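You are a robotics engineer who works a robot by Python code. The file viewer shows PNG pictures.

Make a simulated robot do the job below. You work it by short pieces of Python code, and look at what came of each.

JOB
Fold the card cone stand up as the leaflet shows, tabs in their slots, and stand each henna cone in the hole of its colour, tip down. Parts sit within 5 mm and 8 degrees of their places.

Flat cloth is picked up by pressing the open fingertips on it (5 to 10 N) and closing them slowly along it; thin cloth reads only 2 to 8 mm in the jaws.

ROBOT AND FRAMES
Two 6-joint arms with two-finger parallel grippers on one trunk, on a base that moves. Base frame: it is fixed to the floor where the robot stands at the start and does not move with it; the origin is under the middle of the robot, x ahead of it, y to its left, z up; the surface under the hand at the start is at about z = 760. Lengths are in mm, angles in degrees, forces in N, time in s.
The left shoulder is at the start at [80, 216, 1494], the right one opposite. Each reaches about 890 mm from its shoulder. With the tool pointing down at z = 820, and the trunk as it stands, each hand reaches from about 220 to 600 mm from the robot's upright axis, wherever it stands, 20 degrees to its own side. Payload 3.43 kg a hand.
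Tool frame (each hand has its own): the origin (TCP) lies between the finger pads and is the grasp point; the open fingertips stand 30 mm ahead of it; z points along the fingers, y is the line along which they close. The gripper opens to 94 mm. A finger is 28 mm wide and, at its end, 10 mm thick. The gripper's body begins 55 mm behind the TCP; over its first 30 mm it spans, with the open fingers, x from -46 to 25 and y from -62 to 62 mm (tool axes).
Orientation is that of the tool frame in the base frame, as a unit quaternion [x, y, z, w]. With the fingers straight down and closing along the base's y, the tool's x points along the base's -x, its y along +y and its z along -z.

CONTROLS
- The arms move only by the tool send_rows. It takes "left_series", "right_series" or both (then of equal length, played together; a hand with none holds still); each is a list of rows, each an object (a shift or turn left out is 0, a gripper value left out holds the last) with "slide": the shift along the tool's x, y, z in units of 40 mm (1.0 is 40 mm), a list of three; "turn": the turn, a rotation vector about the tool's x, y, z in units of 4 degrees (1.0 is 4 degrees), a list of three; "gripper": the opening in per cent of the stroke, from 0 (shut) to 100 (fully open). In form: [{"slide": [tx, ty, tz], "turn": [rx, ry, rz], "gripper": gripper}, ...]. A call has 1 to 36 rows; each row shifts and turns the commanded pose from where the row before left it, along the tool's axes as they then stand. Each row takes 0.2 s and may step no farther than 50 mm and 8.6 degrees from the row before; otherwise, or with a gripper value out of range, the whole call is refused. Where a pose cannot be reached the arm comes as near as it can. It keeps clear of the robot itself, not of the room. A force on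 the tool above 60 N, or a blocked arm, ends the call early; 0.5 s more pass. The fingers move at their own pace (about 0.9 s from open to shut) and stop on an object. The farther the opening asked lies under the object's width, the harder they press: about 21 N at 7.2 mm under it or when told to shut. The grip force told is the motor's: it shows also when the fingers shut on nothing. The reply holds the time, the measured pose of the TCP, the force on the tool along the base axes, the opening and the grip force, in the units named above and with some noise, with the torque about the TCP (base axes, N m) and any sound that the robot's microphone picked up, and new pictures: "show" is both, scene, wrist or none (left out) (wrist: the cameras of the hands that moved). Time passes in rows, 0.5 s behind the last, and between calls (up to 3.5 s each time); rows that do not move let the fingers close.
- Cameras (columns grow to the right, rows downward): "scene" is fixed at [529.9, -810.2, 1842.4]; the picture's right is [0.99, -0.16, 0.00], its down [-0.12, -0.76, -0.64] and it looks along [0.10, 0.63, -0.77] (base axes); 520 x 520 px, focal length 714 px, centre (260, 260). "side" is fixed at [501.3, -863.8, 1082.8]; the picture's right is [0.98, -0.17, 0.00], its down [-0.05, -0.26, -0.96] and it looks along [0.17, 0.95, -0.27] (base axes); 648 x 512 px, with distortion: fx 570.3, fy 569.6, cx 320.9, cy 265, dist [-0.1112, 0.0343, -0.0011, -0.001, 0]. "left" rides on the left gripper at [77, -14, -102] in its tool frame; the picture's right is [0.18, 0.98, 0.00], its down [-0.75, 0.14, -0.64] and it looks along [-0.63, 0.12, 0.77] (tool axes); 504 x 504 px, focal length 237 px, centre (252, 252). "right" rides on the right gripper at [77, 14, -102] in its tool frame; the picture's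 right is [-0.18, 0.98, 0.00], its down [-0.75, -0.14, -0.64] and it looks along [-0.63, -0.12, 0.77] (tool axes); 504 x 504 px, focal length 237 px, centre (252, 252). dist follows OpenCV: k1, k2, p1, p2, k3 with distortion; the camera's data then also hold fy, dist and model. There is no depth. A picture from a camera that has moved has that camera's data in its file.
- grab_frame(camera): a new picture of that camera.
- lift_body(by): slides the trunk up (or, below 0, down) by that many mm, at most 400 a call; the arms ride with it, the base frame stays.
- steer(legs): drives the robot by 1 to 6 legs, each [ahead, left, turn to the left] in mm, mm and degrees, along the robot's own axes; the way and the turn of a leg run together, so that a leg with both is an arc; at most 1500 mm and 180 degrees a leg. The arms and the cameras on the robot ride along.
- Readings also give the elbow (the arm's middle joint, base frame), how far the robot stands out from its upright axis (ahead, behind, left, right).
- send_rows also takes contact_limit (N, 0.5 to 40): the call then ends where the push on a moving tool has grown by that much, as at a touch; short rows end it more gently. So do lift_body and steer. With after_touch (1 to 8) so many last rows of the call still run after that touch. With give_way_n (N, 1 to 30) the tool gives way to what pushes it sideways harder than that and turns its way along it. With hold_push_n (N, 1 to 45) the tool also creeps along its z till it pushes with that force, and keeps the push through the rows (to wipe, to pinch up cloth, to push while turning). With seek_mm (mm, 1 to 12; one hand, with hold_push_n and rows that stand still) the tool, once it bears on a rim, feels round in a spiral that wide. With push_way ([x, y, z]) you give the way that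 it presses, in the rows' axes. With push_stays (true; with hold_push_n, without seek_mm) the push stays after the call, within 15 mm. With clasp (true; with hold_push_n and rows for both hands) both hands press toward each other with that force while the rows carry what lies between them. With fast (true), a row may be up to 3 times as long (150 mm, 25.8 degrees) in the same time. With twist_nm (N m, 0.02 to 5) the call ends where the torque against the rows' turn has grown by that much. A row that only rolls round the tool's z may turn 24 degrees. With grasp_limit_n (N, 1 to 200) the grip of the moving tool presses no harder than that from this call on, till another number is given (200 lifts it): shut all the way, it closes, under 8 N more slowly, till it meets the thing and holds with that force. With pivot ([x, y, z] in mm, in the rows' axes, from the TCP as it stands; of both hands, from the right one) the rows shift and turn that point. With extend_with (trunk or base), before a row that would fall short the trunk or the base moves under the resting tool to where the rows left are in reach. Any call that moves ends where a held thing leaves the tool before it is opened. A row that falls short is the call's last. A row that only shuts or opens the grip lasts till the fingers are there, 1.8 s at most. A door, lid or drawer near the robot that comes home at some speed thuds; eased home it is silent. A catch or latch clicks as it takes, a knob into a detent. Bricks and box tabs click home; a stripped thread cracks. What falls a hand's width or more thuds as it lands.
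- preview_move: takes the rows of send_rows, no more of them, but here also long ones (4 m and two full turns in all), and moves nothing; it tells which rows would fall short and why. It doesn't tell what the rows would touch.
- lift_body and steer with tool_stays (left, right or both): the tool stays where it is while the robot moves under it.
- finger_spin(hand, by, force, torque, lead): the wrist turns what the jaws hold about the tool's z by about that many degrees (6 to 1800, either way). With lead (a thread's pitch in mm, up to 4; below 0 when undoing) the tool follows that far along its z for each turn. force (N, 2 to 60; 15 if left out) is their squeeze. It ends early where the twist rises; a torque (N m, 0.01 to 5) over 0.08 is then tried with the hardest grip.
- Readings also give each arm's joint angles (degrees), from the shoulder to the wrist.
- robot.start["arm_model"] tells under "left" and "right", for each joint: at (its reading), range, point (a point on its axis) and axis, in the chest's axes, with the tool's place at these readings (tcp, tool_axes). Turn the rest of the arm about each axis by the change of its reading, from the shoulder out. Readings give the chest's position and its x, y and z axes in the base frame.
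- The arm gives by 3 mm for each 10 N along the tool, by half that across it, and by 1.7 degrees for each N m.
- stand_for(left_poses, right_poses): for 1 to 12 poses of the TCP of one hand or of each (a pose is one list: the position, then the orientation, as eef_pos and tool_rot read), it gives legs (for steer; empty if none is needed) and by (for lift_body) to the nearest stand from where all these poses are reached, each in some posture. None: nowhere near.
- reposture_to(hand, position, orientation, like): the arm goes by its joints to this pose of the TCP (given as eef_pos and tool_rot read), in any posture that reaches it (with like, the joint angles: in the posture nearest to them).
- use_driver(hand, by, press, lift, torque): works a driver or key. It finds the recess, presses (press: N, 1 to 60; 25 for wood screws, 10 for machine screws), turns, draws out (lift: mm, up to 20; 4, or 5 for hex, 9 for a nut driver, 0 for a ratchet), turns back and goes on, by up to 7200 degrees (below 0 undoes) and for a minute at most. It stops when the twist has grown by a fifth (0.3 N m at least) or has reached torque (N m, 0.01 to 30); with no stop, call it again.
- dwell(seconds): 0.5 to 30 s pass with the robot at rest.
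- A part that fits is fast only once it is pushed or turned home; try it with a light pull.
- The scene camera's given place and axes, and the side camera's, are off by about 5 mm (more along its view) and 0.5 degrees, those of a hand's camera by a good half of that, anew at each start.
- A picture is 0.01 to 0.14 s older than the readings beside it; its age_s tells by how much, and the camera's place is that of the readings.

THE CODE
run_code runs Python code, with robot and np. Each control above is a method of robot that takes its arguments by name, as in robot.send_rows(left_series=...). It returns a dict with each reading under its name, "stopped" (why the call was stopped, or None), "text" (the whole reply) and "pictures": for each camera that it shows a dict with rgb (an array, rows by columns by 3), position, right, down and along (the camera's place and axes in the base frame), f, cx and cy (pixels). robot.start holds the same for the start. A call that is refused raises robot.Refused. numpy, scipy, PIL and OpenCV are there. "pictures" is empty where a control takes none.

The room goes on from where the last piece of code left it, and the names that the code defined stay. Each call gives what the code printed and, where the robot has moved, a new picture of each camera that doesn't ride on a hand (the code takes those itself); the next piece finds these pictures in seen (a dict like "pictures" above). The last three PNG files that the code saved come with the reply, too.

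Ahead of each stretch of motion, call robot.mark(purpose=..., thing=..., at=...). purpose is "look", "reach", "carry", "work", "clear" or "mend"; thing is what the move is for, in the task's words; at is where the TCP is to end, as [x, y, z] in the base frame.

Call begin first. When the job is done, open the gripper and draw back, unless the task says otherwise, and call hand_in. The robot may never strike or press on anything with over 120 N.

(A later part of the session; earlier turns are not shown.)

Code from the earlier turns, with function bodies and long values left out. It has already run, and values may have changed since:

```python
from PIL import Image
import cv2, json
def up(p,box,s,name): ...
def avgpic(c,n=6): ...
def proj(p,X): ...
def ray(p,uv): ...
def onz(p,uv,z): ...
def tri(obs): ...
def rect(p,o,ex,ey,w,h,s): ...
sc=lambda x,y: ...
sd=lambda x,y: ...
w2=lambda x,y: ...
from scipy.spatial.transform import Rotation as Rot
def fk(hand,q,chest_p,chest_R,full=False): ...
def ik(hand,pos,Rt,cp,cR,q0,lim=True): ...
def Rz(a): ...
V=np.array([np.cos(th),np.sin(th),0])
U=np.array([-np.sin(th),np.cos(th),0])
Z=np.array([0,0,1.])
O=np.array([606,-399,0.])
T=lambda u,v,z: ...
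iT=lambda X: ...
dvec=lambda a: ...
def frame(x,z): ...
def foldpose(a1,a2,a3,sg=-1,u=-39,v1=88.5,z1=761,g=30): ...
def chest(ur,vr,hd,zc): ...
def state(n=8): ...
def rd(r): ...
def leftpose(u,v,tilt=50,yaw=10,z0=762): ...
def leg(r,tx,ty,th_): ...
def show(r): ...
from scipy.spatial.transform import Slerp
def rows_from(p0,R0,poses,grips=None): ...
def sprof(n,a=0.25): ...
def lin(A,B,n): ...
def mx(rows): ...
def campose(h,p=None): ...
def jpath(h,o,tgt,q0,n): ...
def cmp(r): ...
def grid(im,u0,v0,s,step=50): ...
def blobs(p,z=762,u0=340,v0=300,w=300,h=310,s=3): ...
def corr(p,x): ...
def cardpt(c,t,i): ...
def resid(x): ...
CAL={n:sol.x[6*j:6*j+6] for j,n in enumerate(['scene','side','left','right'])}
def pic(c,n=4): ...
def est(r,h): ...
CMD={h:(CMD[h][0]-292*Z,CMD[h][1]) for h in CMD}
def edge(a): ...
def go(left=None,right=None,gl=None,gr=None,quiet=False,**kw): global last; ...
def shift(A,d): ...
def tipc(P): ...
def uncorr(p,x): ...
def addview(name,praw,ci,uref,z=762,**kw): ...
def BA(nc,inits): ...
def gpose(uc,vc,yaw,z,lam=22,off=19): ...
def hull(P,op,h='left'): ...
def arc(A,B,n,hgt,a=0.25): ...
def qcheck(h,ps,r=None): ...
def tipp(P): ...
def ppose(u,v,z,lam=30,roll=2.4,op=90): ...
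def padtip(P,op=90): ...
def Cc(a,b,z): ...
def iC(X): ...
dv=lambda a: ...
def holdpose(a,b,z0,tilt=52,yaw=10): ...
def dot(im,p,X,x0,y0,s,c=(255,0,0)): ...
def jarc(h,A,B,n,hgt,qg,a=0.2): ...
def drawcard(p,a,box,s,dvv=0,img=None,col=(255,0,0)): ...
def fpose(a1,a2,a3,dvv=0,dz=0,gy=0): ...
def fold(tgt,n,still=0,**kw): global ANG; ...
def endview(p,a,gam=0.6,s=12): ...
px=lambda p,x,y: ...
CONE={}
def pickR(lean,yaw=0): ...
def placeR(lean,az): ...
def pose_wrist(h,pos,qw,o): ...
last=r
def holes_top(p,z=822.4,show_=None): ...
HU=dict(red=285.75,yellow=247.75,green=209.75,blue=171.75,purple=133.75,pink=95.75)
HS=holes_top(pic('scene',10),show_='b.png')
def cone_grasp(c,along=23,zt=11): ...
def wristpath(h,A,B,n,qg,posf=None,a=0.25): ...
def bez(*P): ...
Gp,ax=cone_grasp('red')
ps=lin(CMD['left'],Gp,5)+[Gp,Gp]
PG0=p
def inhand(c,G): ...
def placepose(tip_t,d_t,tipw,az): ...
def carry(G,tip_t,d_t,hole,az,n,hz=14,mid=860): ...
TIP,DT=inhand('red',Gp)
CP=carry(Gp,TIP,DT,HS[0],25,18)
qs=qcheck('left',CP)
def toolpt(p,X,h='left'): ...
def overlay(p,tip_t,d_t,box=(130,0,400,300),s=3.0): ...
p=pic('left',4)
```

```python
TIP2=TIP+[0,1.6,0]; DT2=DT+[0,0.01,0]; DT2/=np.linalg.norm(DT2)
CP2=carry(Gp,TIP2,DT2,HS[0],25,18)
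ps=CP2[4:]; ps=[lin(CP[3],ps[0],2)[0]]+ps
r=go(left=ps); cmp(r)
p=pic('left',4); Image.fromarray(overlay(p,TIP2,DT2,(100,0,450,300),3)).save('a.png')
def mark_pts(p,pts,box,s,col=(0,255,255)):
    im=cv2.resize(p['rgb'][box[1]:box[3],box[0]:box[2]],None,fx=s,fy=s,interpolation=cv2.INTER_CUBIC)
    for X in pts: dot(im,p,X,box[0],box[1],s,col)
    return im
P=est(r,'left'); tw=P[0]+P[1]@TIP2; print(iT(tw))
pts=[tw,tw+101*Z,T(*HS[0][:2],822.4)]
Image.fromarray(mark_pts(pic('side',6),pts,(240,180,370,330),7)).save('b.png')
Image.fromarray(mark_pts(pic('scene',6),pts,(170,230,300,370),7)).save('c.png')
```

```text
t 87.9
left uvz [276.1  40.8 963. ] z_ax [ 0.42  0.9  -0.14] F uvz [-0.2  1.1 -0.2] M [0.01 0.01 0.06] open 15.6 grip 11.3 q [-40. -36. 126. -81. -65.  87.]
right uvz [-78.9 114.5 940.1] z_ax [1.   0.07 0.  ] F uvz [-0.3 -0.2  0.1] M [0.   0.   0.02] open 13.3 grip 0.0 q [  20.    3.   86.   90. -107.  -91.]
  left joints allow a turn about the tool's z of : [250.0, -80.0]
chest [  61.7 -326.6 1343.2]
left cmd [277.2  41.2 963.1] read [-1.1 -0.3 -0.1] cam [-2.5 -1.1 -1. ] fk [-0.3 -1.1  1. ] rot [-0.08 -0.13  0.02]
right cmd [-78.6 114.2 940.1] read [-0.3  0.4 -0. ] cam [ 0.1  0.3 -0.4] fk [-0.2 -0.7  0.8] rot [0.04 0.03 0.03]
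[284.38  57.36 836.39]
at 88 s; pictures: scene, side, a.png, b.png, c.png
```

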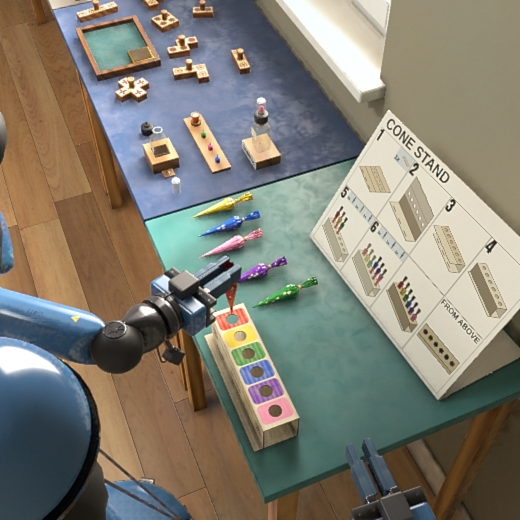

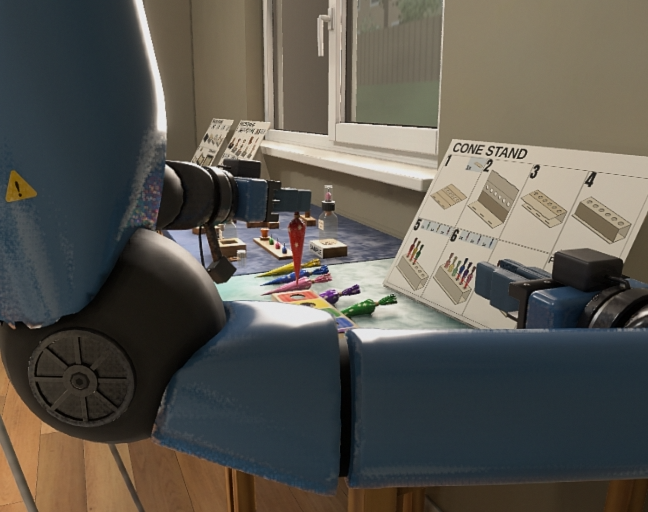

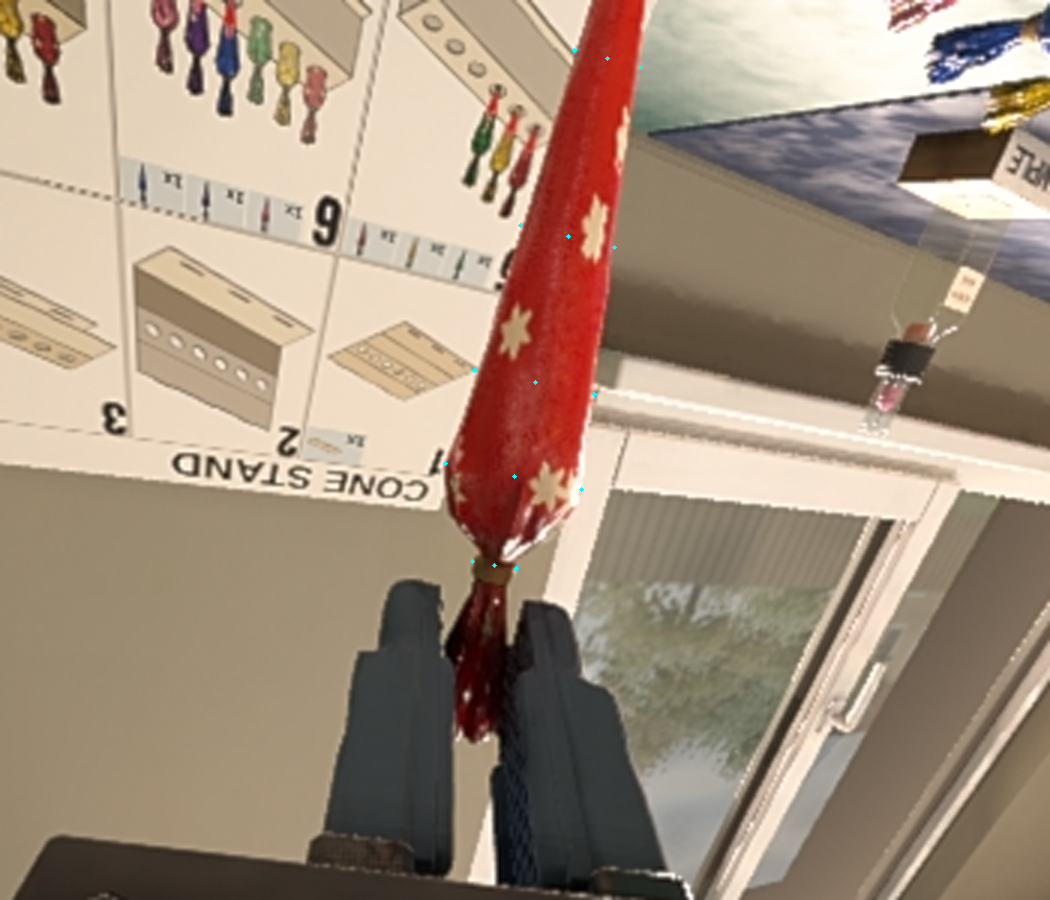

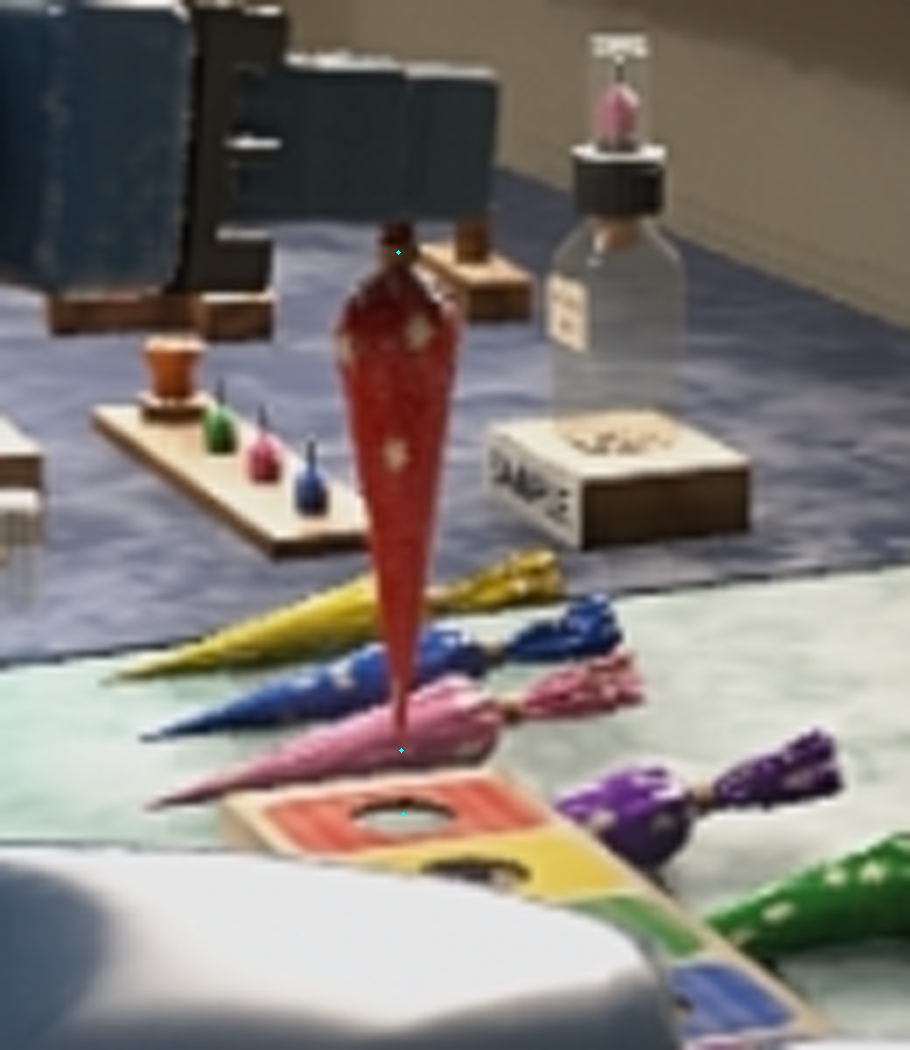

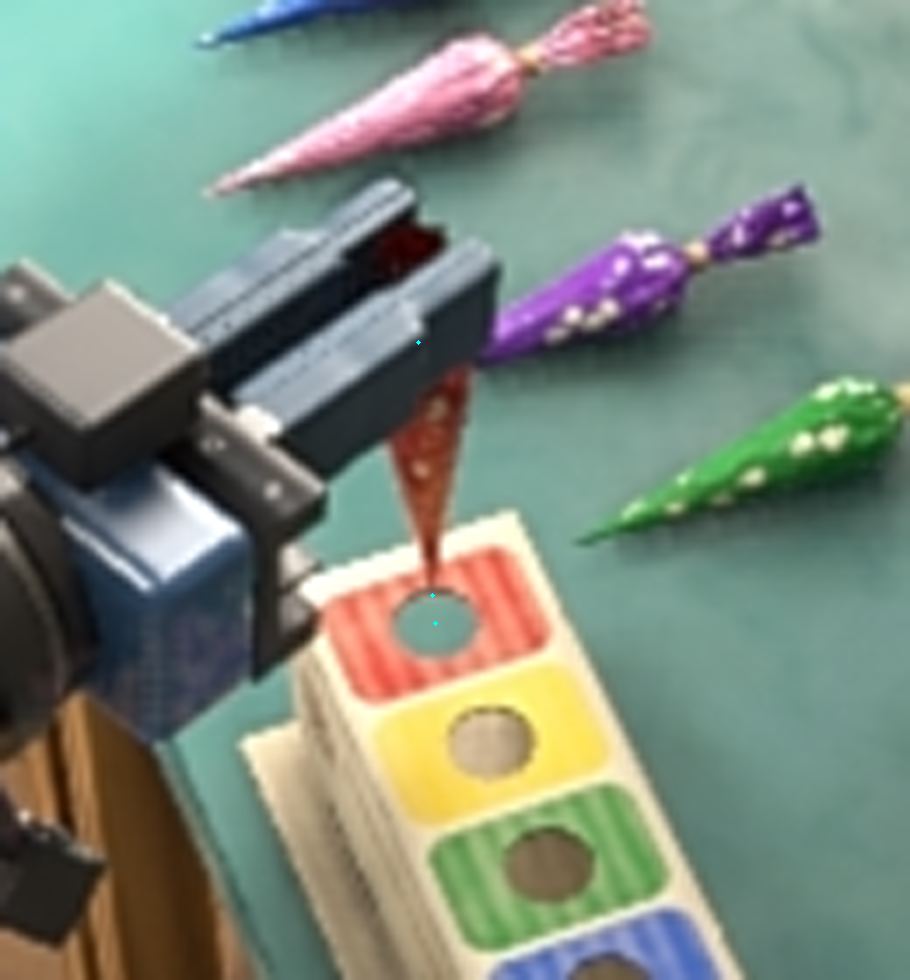

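```python
A=CMD['left']; B=shift(A,1.1*U+0.7*V-67*Z)
r=go(left=lin(A,B,7),quiet=True)
p=pic('left',4); up(p,(100,0,450,300),3,'a.png')
r=go(left=[shift(B,-Z*d) for d in (2.5,4.5,6,7,8,9,10)],contact_limit=1.5)
P=est(r,'left'); print(iT(P[0]+P[1]@TIP2))
p=pic('left',4); Image.fromarray(overlay(p,TIP2,DT2,(100,0,450,300),3)).save('b.png')
```

```text
stopped stopped in row 7 (left hand): the force on the tool changed by as much as was asked; the commanded pose now lies on the row's line, as far along as the tool got
t 91.6
left uvz [278.3  42.2 888.3] z_ax [ 0.42  0.9  -0.14] F uvz [-0.3  0.8  1.5] M [-0.02  0.02 -0.01] open 15.6 grip 11.8 q [-39. -34. 111. -87. -63. 100.]
right uvz [-78.9 114.5 940.1] z_ax [1.   0.07 0.  ] F uvz [-0.3 -1.3  0.3] M [-0.02 -0.01 -0.03] open 13.3 grip 0.1 q [  20.    3.   86.   90. -107.  -91.]
  left joints allow a turn about the tool's z of : [270.0, -70.0]
  stopped in row 7 (left hand) : the force on the tool changed by as much as was asked; the commanded pose now lies on the row's line, as far along as the tool got
chest [  61.7 -326.6 1343.2]
[286.83  58.06 761.8 ]
at 92 s; pictures: scene, side, a.png, b.png
```

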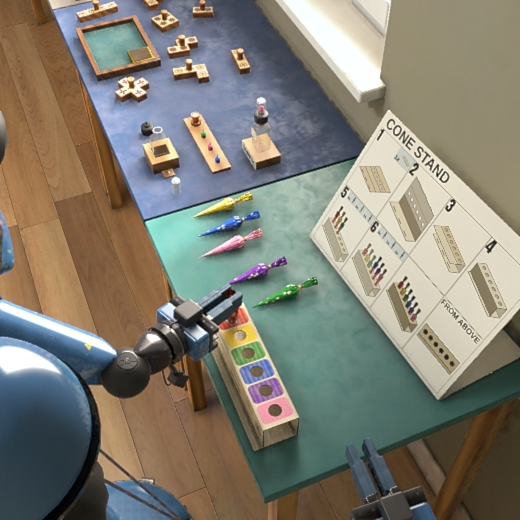

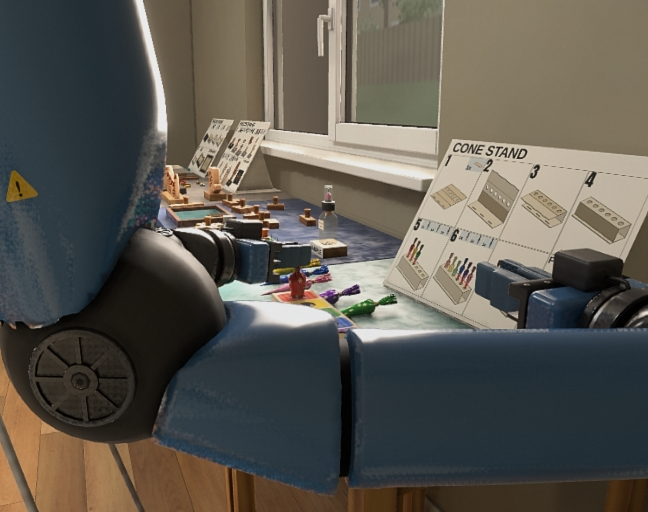

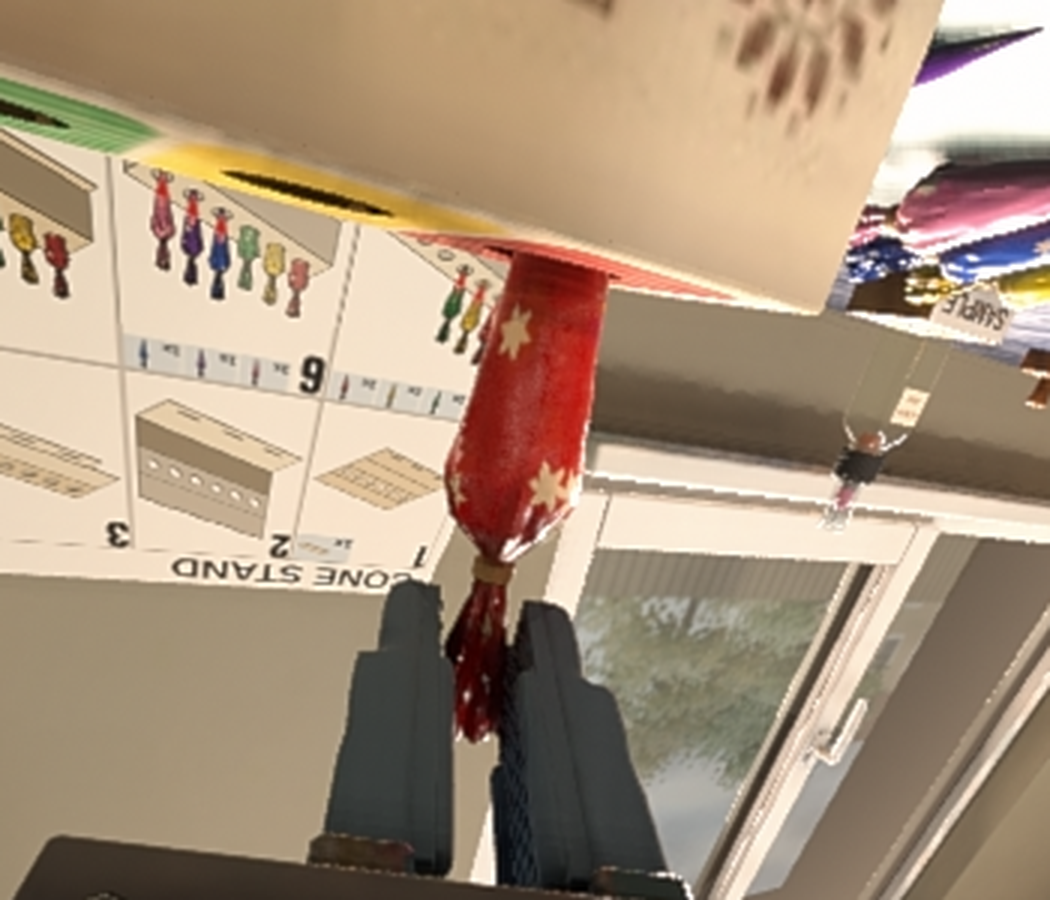

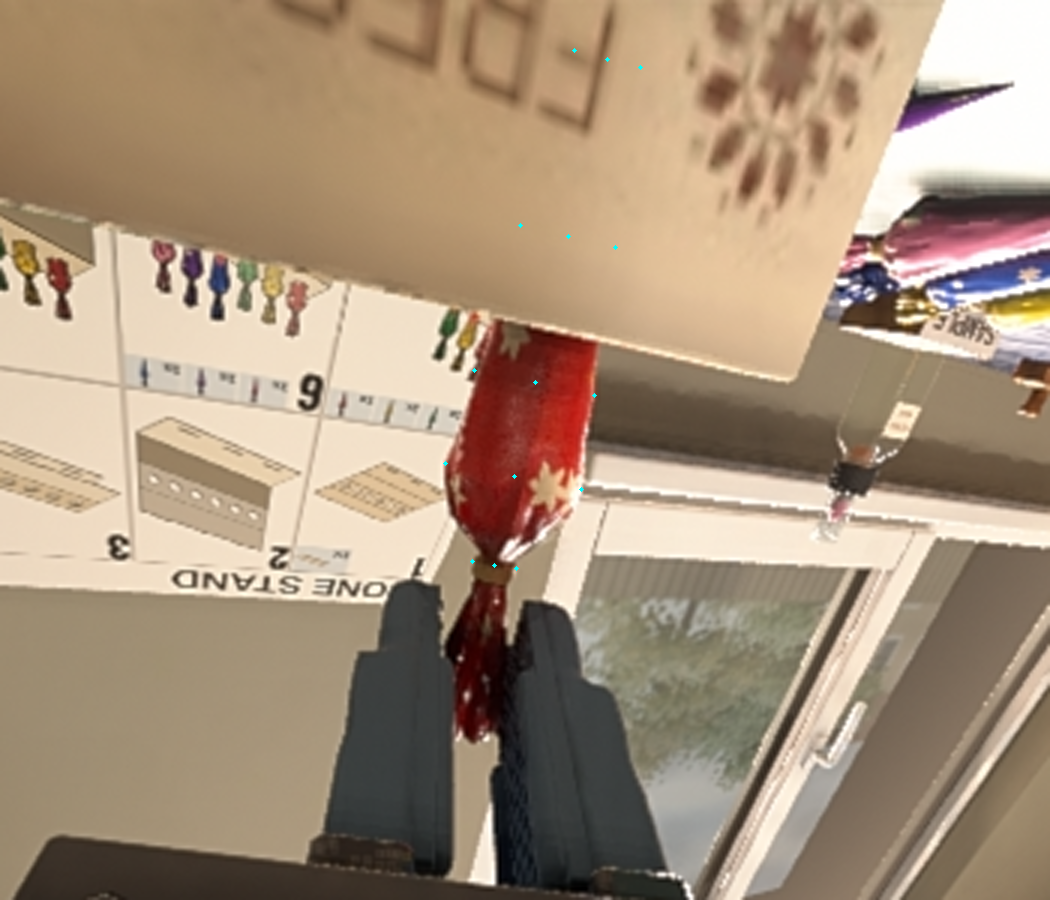

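```python
def boxpts(x,y,z,st=6):
    g=[np.linspace(a,b,max(2,int((b-a)/st)+1)) for a,b in(x,y,z)]; X=np.stack(np.meshgrid(*g,indexing='ij'),-1)
    m=np.zeros(X.shape[:3],bool); m[[0,-1]]=1; m[:,[0,-1]]=1; m[:,:,[0,-1]]=1; return X[m]
BODY=np.vstack([boxpts((-46,25),(-62,62),(-125,-55),10),boxpts((-68,-46),(-22,22),(-125,-85),10),boxpts((57,100),(-32,4),(-126,-86),8),boxpts((25,70),(-22,8),(-150,-110),10),boxpts((-45,45),(-45,45),(-250,-125),15)])
def cloud(P,op):
    F=[]
    for s in(-1,1):
        F.append(boxpts((-14,14),(op/2,op/2+10),(5,30),5)*[1,s,1]); F.append(boxpts((-14,14),(op/2,op/2+16),(-55,5),7)*[1,s,1])
    return [(Q@P[1].T+P[0]-O)@np.c_[U,V,Z] for Q in(np.vstack(F),BODY)]
prof=lambda l:np.interp(l,[0,85,97,104,136],[0.8,12.5,4.5,4.5,9])
def dcone(X,tip,a):
    l=np.clip((X-tip)@a,0,136); return np.linalg.norm(X-tip-l[:,None]*a,axis=1)-prof(l)
lb,rb,tl_=iT(np.array([785.5,106.3,762])),iT(np.array([927.2,-279,762])),iT(np.array([927.5,162.1,1028]))
ln=np.cross(rb-lb,tl_-lb); ln/=np.linalg.norm(ln); ln*=np.sign(-ln[1])
PLACED=['red']; LYING=['yellow','green','blue','purple','pink']
def clear(ps,ops,skip=(),extra=None):
    o=rd(last); q=o['left_q']; res={}
    for i,(P,op) in enumerate(zip(ps,ops)):
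        q,_=ik('left',*P,o['cp'],o['cR'],q,lim=False); J=fk('left',q,o['cp'],o['cR'],True)[2]
        fa=np.array([iT(J[2]+(J[4]-J[2])*s) for s in np.linspace(0,1,12)])
        F,B_=cloud(P,op); parts=[('fing',F,0),('body',B_,0),('arm',fa,60)]
        if extra is not None: parts.append(('cone',np.array([iT(P[0]+P[1]@(extra[0]-l*extra[1])) for l in range(0,100,5)]),prof(np.arange(0,100,5))))
        for nm,X,rad in parts:
            d={}
            for c in PLACED:
                if c not in skip: d[c]=dcone(X,np.array([*HS[list(HU).index(c)][:2],762.3]),Z)
            for c in LYING:
                if c not in skip: a=CONE[c]['end']-CONE[c]['tip']; d[c]=dcone(X,CONE[c]['tip'],a/np.linalg.norm(a))
            if nm!='cone':
                d['stand']=np.linalg.norm(np.maximum(0,np.maximum(np.array([70,28,760])-X,X-np.array([311,90,822.5]))),axis=1)
                d['table']=np.linalg.norm(np.maximum(0,np.maximum(np.array([0,0,680])-X,X-np.array([1500,600,760.3]))),axis=1)
            d['leaf']=np.where(X[:,0]<lb[0]+60,(X-lb)@ln,999)
            for k,v in d.items():
                m_=(v-rad).min()
                if m_<res.get((nm,k),(25,))[0]: res[(nm,k)]=(round(float(m_),1),i)
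    print('clearances under 25:',res); return res
def chain(f,A,B,so):
    sl=Slerp([0,1],Rot.from_matrix([A,B])); return [(f(s),sl(min(max(s_,0),1)).as_matrix()) for s,s_ in so]
def resample(pts,n,a=0.15):
    pts=np.array(pts); d=np.r_[0,np.cumsum(np.linalg.norm(np.diff(pts,axis=0),axis=1))]; d/=d[-1]
    return lambda s:np.array([np.interp(s,d,pts[:,k]) for k in range(3)])
def toNext(c,n=20,top=990):
    A=CMD['left']; G,_=cone_grasp(c); a1=A[0]+40*Z; g1=G[0]+30*Z
    f=bez(a1,a1+Z*(top-a1[2]),np.r_[(a1[:2]+g1[:2])/2,top],np.r_[g1[:2],930],g1)
    fr=resample([A[0]]+[f(s) for s in np.linspace(0,1,60)]+[G[0]],n)
    sp=sprof(n,0.2); so=np.r_[0,0,0,sprof(n-6,0.15),1,1,1]
    return [A]+chain(fr,A[1],G[1],zip(sp,so)),G
CMD['left']=(T(*iT(B[0])[:2],CMD['left'][0][2]),B[1])
ps,Gp=toNext('yellow',22); ops=[26]+[26]*5+[30]*(len(ps)-6)
qs=qcheck('left',ps); print(mx(rows_from(*CMD['left'],ps))); clear(ps,ops); print(np.array([iT(P[0]) for P in ps]).round().T)
```

```text
left qmin [ -39.  -37.   50.  -87. -100.  -36.    0.] qmax [ 35.  35. 137.   8. -43. 100.   0.]
(np.float64(28.46974632543033), np.float64(6.253560987386178))
clearances under 25: {('fing', 'red'): (3.7, 0), ('fing', 'yellow'): (5.7, 22), ('fing', 'blue'): (18.1, 22), ('fing', 'table'): (8.2, 22)}
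[[278. 278. 278. 278. 281. 299. 323. 348. 374. 399. 424. 449. 473. 497. 520. 541. 561. 578. 589. 592. 592. 592. 592.]
 [ 42.  42.  42.  42.  43.  53.  65.  79.  92. 105. 118. 131. 143. 156. 168. 179. 190. 198. 204. 206. 206. 206. 206.]
 [888. 892. 901. 918. 940. 958. 966. 970. 970. 968. 963. 958. 950. 940. 929. 914. 897. 876. 850. 828. 811. 802. 799.]]
at 92 s; pictures: none, as the robot has not moved
```

```python
HUE=dict(red=0,yellow=25,green=60,blue=110,purple=138,pink=168)
def lateral(p,c,tip_t,d_t):
    yv=np.array([0,1.,0]); ls=np.arange(30,80,4.); ys=np.arange(-17,17.01,0.2); P=campose('left',uncorr(p,CAL['left']))
    X=P[0]+(tip_t-ls[:,None,None]*d_t+ys[None,:,None]*yv)@P[1].T
    uv=(proj(p,X)-0.5).astype(np.float32); im=cv2.remap(p['rgb'],uv[...,0],uv[...,1],cv2.INTER_LINEAR)
    hsv=cv2.cvtColor(im,cv2.COLOR_RGB2HSV).astype(float); dh=np.abs((hsv[...,0]-HUE[c]+90)%180-90)
    m=(dh<(13 if c=='green' else 20))&(hsv[...,1]>(110 if c=='green' else 35)); cs=[]
    for l,row in zip(ls,m):
        if row.sum()>10:
            i=np.nonzero(row)[0]; w=ys[i[-1]]-ys[i[0]]
            if abs(w-2*prof(l))<3: cs.append((l,(ys[i[-1]]+ys[i[0]])/2))
    cs=np.array(cs); print('stations',len(cs))
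    if len(cs)<6: return tip_t,d_t
    y0=-(tip_t-124*d_t)[1]; k=np.sum((cs[:,1]-y0)*(124-cs[:,0]))/np.sum((124-cs[:,0])**2)
    print('offsets',cs[:,1].round(1),'tip dy',round(y0+124*k,1))
    d2=d_t+k*yv; return tip_t+(y0+124*k)*yv,d2/np.linalg.norm(d2)
def fetch(c,prev,n=19):
    global Gp,TIP2,DT2
    ps,Gp=toNext(c,n); ops=[26]+[26]*5+[30]*(len(ps)-6)
    qs=qcheck('left',ps); m=mx(rows_from(*CMD['left'],ps)); res=clear(ps,ops); assert m[1]<8.6 and qs[:,4].min()>-114,m
    assert all(v[0]>2 for v in res.values())
    robot.mark(purpose='clear',thing=prev+' cone',at=[float(x) for x in ps[4][0]])
    a=rows_from(*CMD['left'],ps+[Gp,Gp],ops+[30,0])
    r=go(left=ps[:1],gl=26,quiet=True)
    robot.mark(purpose='reach',thing=c+' cone',at=[float(x) for x in Gp[0]])
    r=go(left=ps[1:]+[Gp,Gp],gl=ops[1:]+[30,0],grasp_limit_n=12)
    TIP,DT=inhand(c,Gp); p=pic('left',4); TIP2,DT2=lateral(p,c,TIP,DT); print(TIP2,DT2)
    Image.fromarray(overlay(p,TIP2,DT2,(170,0,370,280),3)).save('a.png')
    ps_=pic('scene',6); up(ps_,(180,260,320,460),5,'b.png')
print(lateral(PG0,'red',TIP,DT))
fetch('yellow','red')
```

```text
stations 13
offsets [1.3 1.3 0.4 1.2 1.1 0.9 1.2 1.2 1.3 1.1 1.1 1.  0.9] tip dy 1.8
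(array([122.76,   1.83,  36.47]), array([0.99, 0.01, 0.14]))
left qmin [ -39.  -37.   50.  -87. -101.  -36.    0.] qmax [ 35.  35. 136.   8. -41. 100.   0.]
clearances under 25: {('fing', 'red'): (3.7, 0), ('fing', 'yellow'): (5.7, 19), ('fing', 'blue'): (18.1, 19), ('fing', 'table'): (8.2, 19)}
t 98.6
left uvz [594.3 206.3 800.1] z_ax [ 0. -0. -1.] F uvz [-0.4  0.2  0.3] M [-0.03 -0.03  0.04] open 15.4 grip 12.0 q [ 35.  35.  50.  -0. -85. -36.]
right uvz [-78.8 114.7 940.1] z_ax [1.   0.07 0.  ] F uvz [-0.4  0.5 -0.3] M [0.   0.   0.03] open 13.3 grip 0.0 q [  20.    3.   86.   90. -107.  -91.]
  left_mean force : [0.0, -0.07, 0.14]
  right_mean force : [0.05, 0.1, -0.11]
  left joints allow a turn about the tool's z of : [130.0, -200.0]
chest [  61.8 -326.4 1343.2]
stations 13
offsets [-2.  -1.9 -1.7 -1.8 -1.6 -1.5 -1.3 -1.1 -1.2 -1.  -1.1 -1.1 -1. ] tip dy -2.5
[122.76  -2.5   36.47] [ 0.99 -0.02  0.14]
at 99 s; pictures: scene, side, a.png, b.png
```

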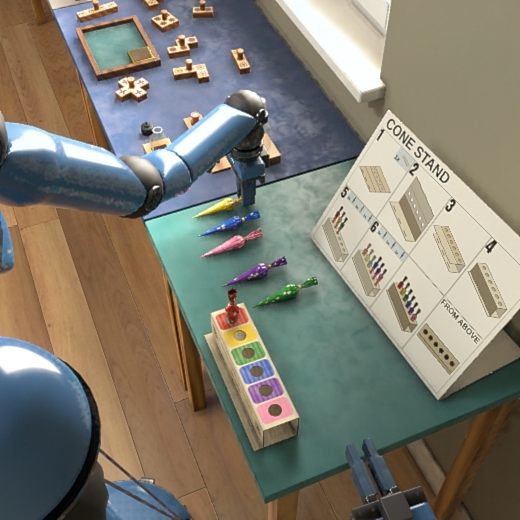

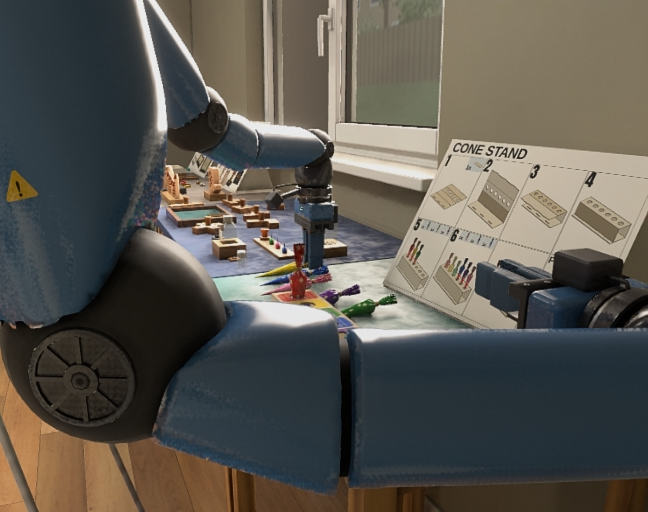

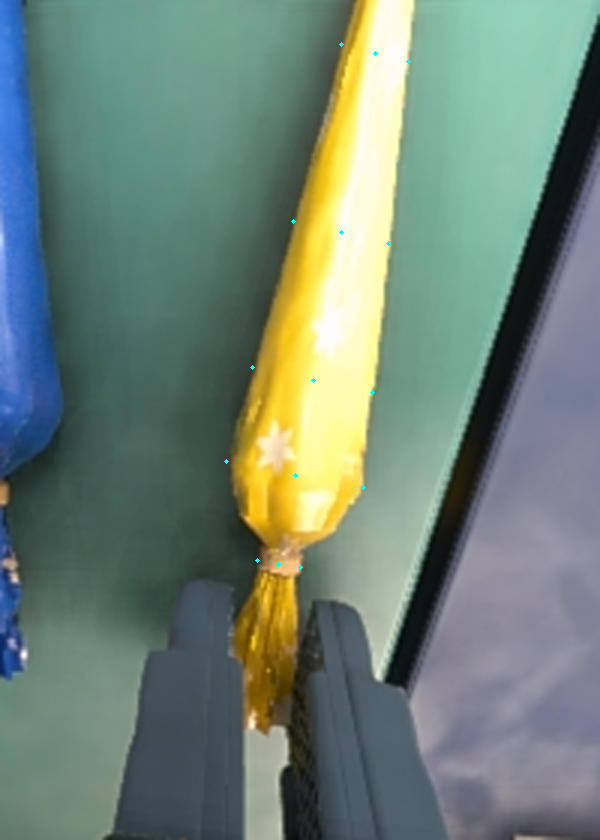

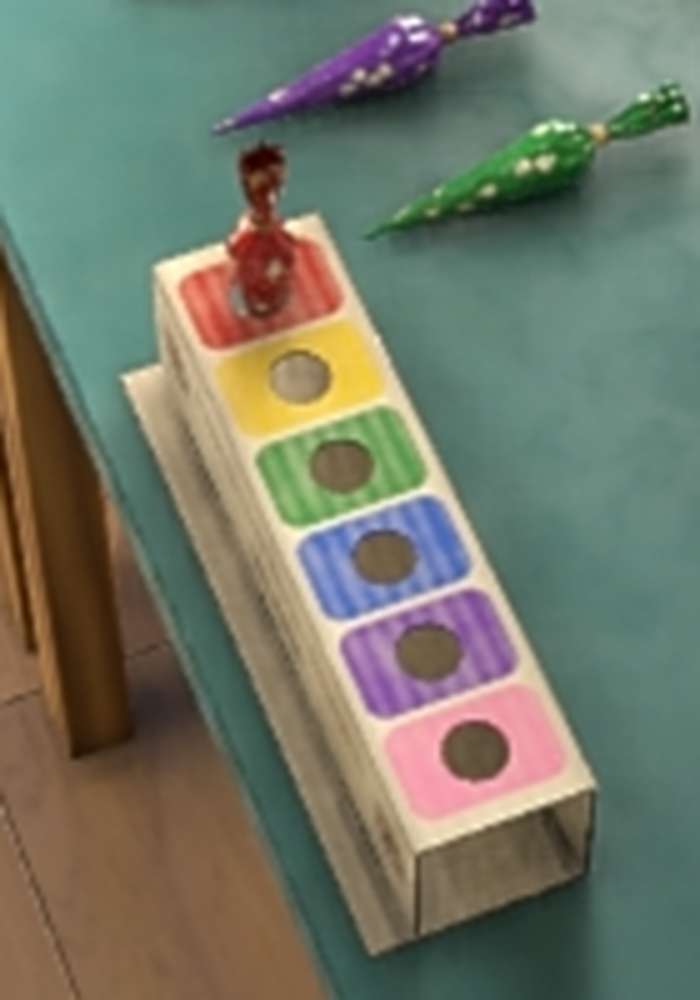

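```python
def carry2(G,tip_t,d_t,hole,az,n,hz=12,mid=852,back=55):
    Pp=placepose(tip_t,d_t,T(hole[0],hole[1],822.4+hz),az)
    t0=G[0]+G[1]@tip_t; t1=Pp[0]+Pp[1]@tip_t; v0=iT(t0)[1]; vb=hole[1]+back
    c2=T(iT(t0)[0],max(v0,vb),mid+10); c3=T(hole[0],vb,mid+10); c4=T(hole[0],hole[1]+back*0.4,822.4+hz+14)
    f=bez(t0,t0+Z*60,c2,c3,c4,t1)
    sl=Slerp([0,1],Rot.from_matrix([G[1],Pp[1]])); out=[]
    for s,s_ in zip(sprof(n,0.15),np.r_[0,sprof(n-1,0.2)]):
        Rr=sl(min(s_,1)).as_matrix(); out.append((f(s)-Rr@tip_t,Rr))
    return out
def plan_place(c,n=17,az=25,**kw):
    global CP,DOWN
    hole=HS[list(HU).index(c)]
    CP=carry2(CMD['left'],TIP2,DT2,hole,az,n,**kw); DOWN=lin(CP[-1],shift(CP[-1],-Z*(822.4+12-768)),6)
    ps=CP+DOWN; qs=qcheck('left',ps); m=mx(rows_from(*CMD['left'],ps)); print(m)
    res=clear(ps+[shift(DOWN[-1],-6*Z)],[16]*len(ps)+[26],skip=(c,),extra=(TIP2,DT2))
    print(np.array([iT(P[0]+P[1]@TIP2) for P in CP]).round().T)
    return m[1]<8.6 and qs[:,4].min()>-114 and all(v[0]>4 for v in res.values())
def look_tip(c):
    P=est(last,'left'); tw=P[0]+P[1]@TIP2; print('tip',iT(tw)); hole=HS[list(HU).index(c)]
    pts=[tw,tw+101*Z,T(*hole[:2],822.4)]
    ps_=pic('scene',6); x,y=proj(ps_,pts[2]).astype(int); a=mark_pts(ps_,pts,(x-40,y-70,x+40,y+30),7)
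    pd=pic('side',6); x,y=proj(pd,pts[2]).astype(int); b=mark_pts(pd,pts,(x-40,y-85,x+40,y+15),7)
    Image.fromarray(np.hstack([a,b])).save('b.png')
Pe=est(last,'left'); print(iT(Pe[0])-iT(Gp[0])); TIP2=TIP2+[0,0,np.clip(Pe[0][2]-Gp[0][2],-1.5,1.5)*0.7]
if plan_place('yellow'):
    robot.mark(purpose='carry',thing='yellow cone',at=[float(x) for x in DOWN[-1][0]-6*Z])
    r=go(left=CP); look_tip('yellow'); p=pic('left',4); print(lateral(p,'yellow',TIP2,DT2))
```

```text
[1.78 0.38 1.99]
left qmin [-50. -31.  51. -84. -95. -36.   0.] qmax [ 35.  35. 134.   6. -62.  96.   0.]
(np.float64(47.86038637072629), np.float64(6.636280521644985))
clearances under 25: {('fing', 'table'): (12.3, 0), ('cone', 'red'): (13.2, 23), ('fing', 'red'): (3.6, 23)}
[[592. 591. 587. 575. 553. 522. 485. 442. 398. 355. 317. 286. 265. 252. 248. 247. 247.]
 [ 83.  84.  86.  90.  94.  97. 100. 101. 100.  98.  93.  88.  81.  73.  65.  60.  58.]
 [765. 777. 794. 810. 823. 834. 842. 848. 851. 852. 852. 850. 847. 843. 838. 835. 834.]]
at 99 s; pictures: none, as the robot has not moved
```

```python
def plan_place(c,n=17,az=8,**kw):
    global CP,DOWN
    hole=HS[list(HU).index(c)]
    CP=carry2(CMD['left'],TIP2,DT2,hole,az,n,**kw); DOWN=lin(CP[-1],shift(CP[-1],-Z*(822.4+12-768)),6)
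    ps=CP+DOWN; qs=qcheck('left',ps); m=mx(rows_from(*CMD['left'],ps)); print(m,'max joint step',np.abs(np.diff(qs[:,:6],axis=0)).max(0).round())
    res=clear(ps+[shift(DOWN[-1],-6*Z)],[16]*len(ps)+[22],skip=(c,),extra=(TIP2,DT2))
    return m[0]<49.5 and m[1]<8.6 and qs[:,4].min()>-114 and qs[:,4].max()<-20 and all(v[0]>4 for v in res.values())
if plan_place('yellow',19):
    robot.mark(purpose='carry',thing='yellow cone',at=[float(x) for x in DOWN[-1][0]-6*Z])
    r=go(left=CP); look_tip('yellow'); p=pic('left',4); print(lateral(p,'yellow',TIP2,DT2))
```

```text
left qmin [-36. -41.  51. -93. -95. -36.   0.] qmax [ 35.  35. 136.  12. -38. 100.   0.]
(np.float64(42.74922179317559), np.float64(5.693340696186619)) max joint step [ 9.  7. 11. 21. 10. 22.]
clearances under 25: {('fing', 'table'): (11.5, 0), ('cone', 'red'): (13.2, 25), ('fing', 'red'): (8.2, 25)}
t 102.9
left uvz [244.7  37.5 959.5] z_ax [ 0.14  0.98 -0.14] F uvz [ 0.2 -0.7  0. ] M [-0.01 -0.01 -0.01] open 15.4 grip 12.9 q [-35. -42. 128. -82. -43.  85.]
right uvz [-78.9 114.5 940.1] z_ax [1.   0.07 0.  ] F uvz [-0.1 -0.4 -0.9] M [ 0.05 -0.02  0.  ] open 13.3 grip 0.0 q [  20.    3.   86.   90. -107.  -91.]
  left joints allow a turn about the tool's z of : [250.0, -80.0]
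chest [  61.7 -326.6 1343.2]
tip [248.69  57.4  833.39]
stations 1
(array([122.76,  -2.5 ,  37.52]), array([ 0.99, -0.02,  0.14]))
at 103 s; pictures: scene, side, b.png
```

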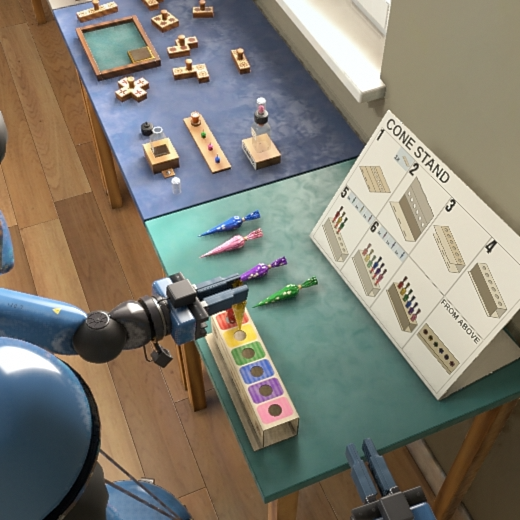

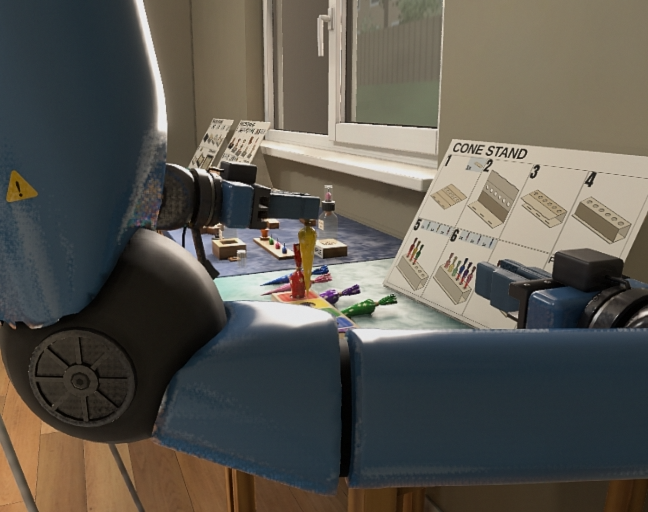

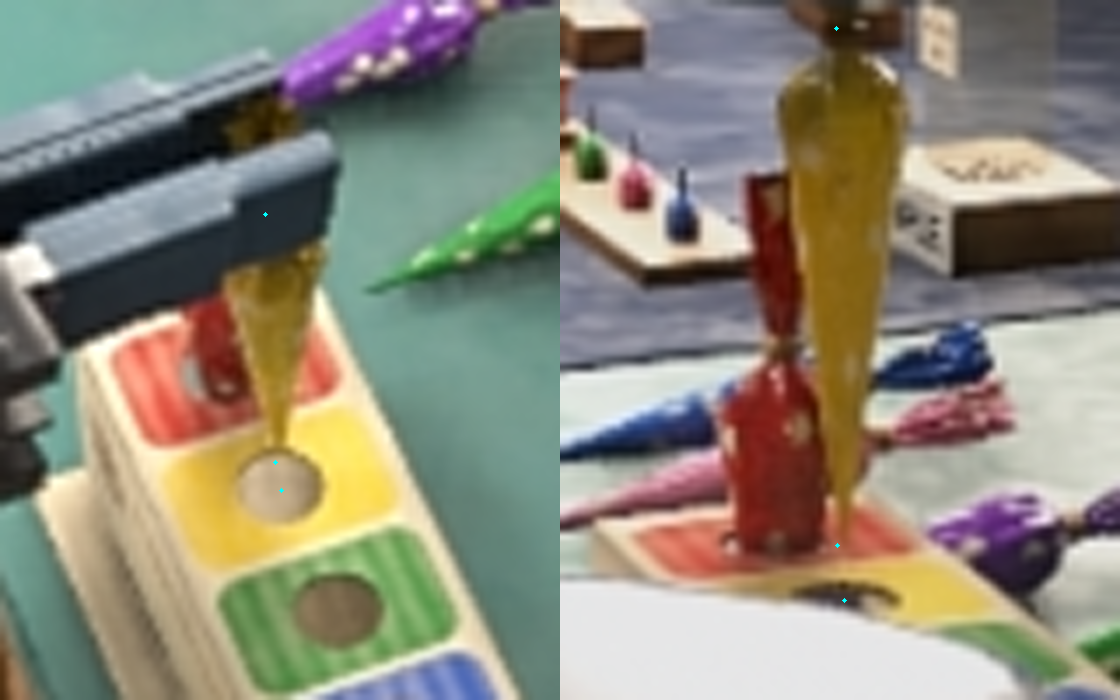

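```python
def insert(c,d=np.zeros(3)):
    A=CMD['left']; B=shift(A,d-Z*(822.4+12-767.5))
    go(left=lin(A,B,6),quiet=True)
    p=pic('left',3); up(p,(150,30,400,260),3,'c.png')
    r=go(left=[shift(B,-Z*k) for k in (2.5,4,5,6,7,8,9)],contact_limit=1.5,quiet=True)
    P=est(r,'left'); tz=iT(P[0]+P[1]@TIP2); print('touch',r['stopped'] is not None,tz,r['left_wrist_force'],r['left_opening'])
    CMD['left']=(T(*iT(B[0])[:2],CMD['left'][0][2]),B[1])
    ok=r['stopped'] is not None and 'changed by' in r['stopped'] and abs(tz[2]-762.3)<2.5
    if ok: PLACED.append(c); LYING.remove(c)
    return ok
def fetch(c,prev,n=19):
    global Gp,TIP2,DT2
    ps,Gp=toNext(c,n); ops=[22]+[22]*5+[30]*(len(ps)-6)
    qs=qcheck('left',ps); m=mx(rows_from(*CMD['left'],ps)); res=clear(ps,ops); assert m[0]<49.5 and m[1]<8.6 and qs[:,4].min()>-114,m
    assert all(v[0]>(1.2 if k[1]==prev else 4) for k,v in res.items())
    robot.mark(purpose='clear',thing=prev+' cone',at=[float(x) for x in ps[4][0]])
    r=go(left=ps[:1],gl=22,quiet=True)
    robot.mark(purpose='reach',thing=c+' cone',at=[float(x) for x in Gp[0]])
    r=go(left=ps[1:]+[Gp,Gp],gl=ops[1:]+[30,0],grasp_limit_n=12)
    Pe=est(r,'left'); print('off',iT(Pe[0])-iT(Gp[0]))
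    TIP,DT=inhand(c,Gp); TIP=TIP+[0,0,np.clip(Pe[0][2]-Gp[0][2],-1.5,1.5)*0.5]; p=pic('left',4); TIP2,DT2=lateral(p,c,TIP,DT); print(TIP2,DT2)
    Image.fromarray(overlay(p,TIP2,DT2,(170,0,370,280),3)).save('a.png')
    ps_=pic('scene',6); up(ps_,(180,260,320,460),4,'b.png')
if insert('yellow',-0.8*U):
    CMD['left']=shift(CMD['left'],0.8*U)
    fetch('green','yellow',18)
```

```text
touch True [247.73  58.12 762.66] [0.1, 0.3, 1.6] 15.4
left qmin [ -36.  -40.   72.  -94. -103.   -6.    0.] qmax [  7.  21. 137.   0. -37. 102.   0.]
clearances under 25: {('fing', 'red'): (7.8, 2), ('fing', 'yellow'): (1.9, 1), ('fing', 'green'): (5.8, 18), ('fing', 'table'): (8.2, 18)}
t 113.0
left uvz [336.7 236.1 798. ] z_ax [ 0. -0. -1.] F uvz [ 0.8 -1.2  0.5] M [-0.01 -0.01  0.02] open 15.4 grip 12.0 q [  7.  21.  72.  -0. -94.  -6.]
right uvz [-78.9 114.7 940.1] z_ax [1.   0.07 0.  ] F uvz [ 0.2 -0.8 -0.7] M [ 0.02 -0.02  0.01] open 13.3 grip 0.0 q [  20.    3.   86.   90. -107.  -91.]
  left_mean force : [-0.09, 0.14, -0.16]
  right_mean force : [-0.12, 0.05, -0.01]
  left joints allow a turn about the tool's z of : [160.0, -170.0]
chest [  61.7 -326.4 1343.2]
off [-1.26  0.2   0.09]
stations 11
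offsets [3.3 4.2 4.  3.5 2.7 2.8 2.8 2.8 2.5 2.  1.8] tip dy 5.5
[122.76   5.51  36.52] [0.99 0.04 0.14]
at 113 s; pictures: scene, side, c.png, a.png, b.png
```

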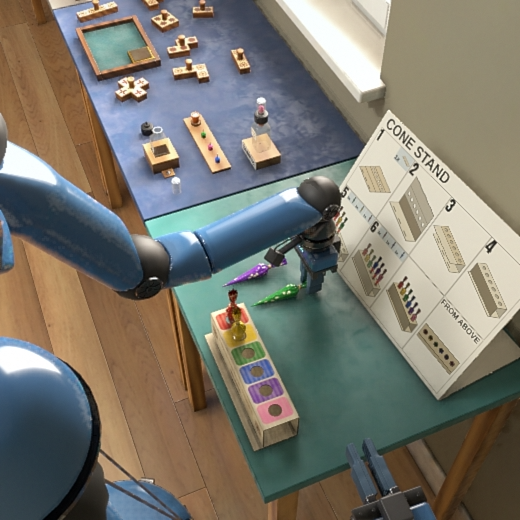

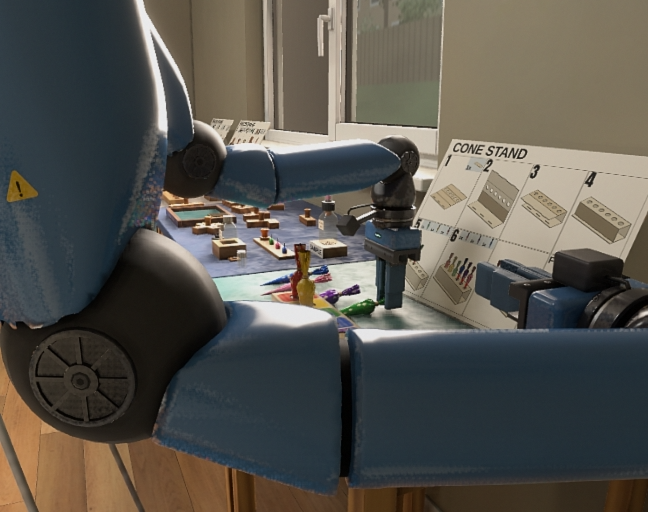

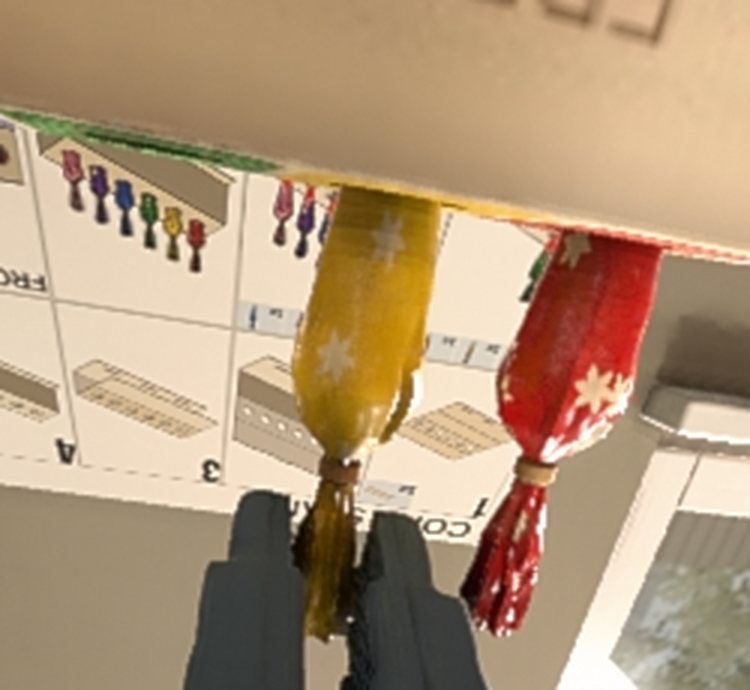

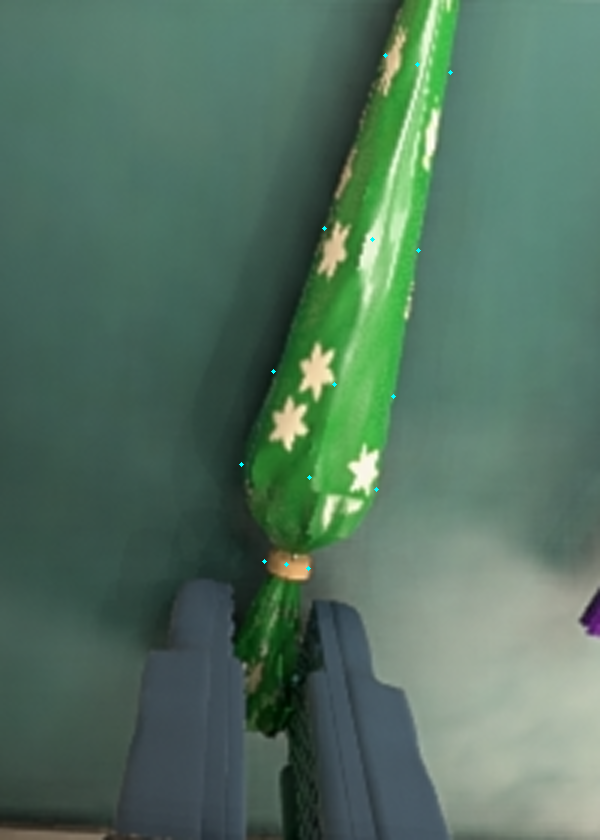

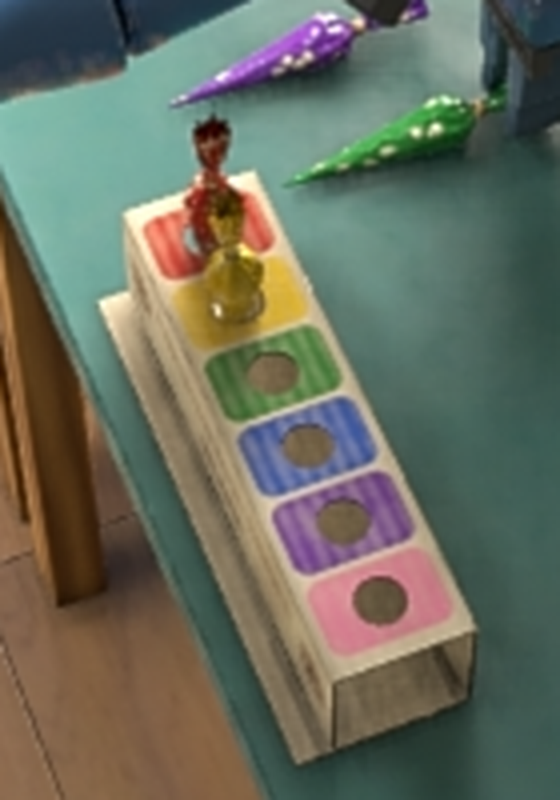

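```python
def look_tip(c):
    P=est(last,'left'); tw=P[0]+P[1]@TIP2; hole=HS[list(HU).index(c)]; print('tip',iT(tw),'hole',hole[:2])
    pts=[tw,tw+101*Z,T(*hole[:2],822.4)]
    ps_=pic('scene',6); x,y=proj(ps_,pts[2]).astype(int); a=mark_pts(ps_,pts,(x-30,y-70,x+30,y+30),7)
    pd=pic('side',6); x,y=proj(pd,pts[2]).astype(int); b=mark_pts(pd,pts,(x-30,y-88,x+30,y+12),7)
    p=pic('left',4); lateral(p,c,TIP2,DT2); d=overlay(p,TIP2,DT2,(200,0,360,280),2.5)
    Image.fromarray(np.hstack([a,b,d])).save('b.png')
if plan_place('green',17,az=8,back=70):
    robot.mark(purpose='carry',thing='green cone',at=[float(x) for x in DOWN[-1][0]-6*Z])
    r=go(left=CP); look_tip('green')
```

```text
left qmin [-49. -37.  73. -88. -99.  -6.   0.] qmax [  7.  21. 133.   1. -50. 101.   0.]
(np.float64(27.102007410396407), np.float64(6.4287628501151675)) max joint step [ 8.  6.  9. 17.  8. 18.]
clearances under 25: {('fing', 'table'): (12.3, 0), ('cone', 'yellow'): (13.0, 23), ('fing', 'yellow'): (7.2, 23)}
t 116.8
left uvz [208.1  39.2 962.2] z_ax [ 0.13  0.98 -0.14] F uvz [ 0.  -0.1 -1.2] M [ 0.01 -0.01 -0.02] open 15.4 grip 12.0 q [-49. -37. 126. -81. -57.  88.]
right uvz [-79.  114.6 940.1] z_ax [1.   0.07 0.  ] F uvz [ 0.1  0.6 -1.1] M [-0.01 -0.01  0.03] open 13.3 grip 0.0 q [  20.    3.   86.   90. -107.  -91.]
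  left joints allow a turn about the tool's z of : [260.0, -80.0]
chest [  61.6 -326.5 1343.2]
tip [210.85  58.06 835.92] hole [209.42  58.52]
stations 4
at 117 s; pictures: scene, side, b.png
```

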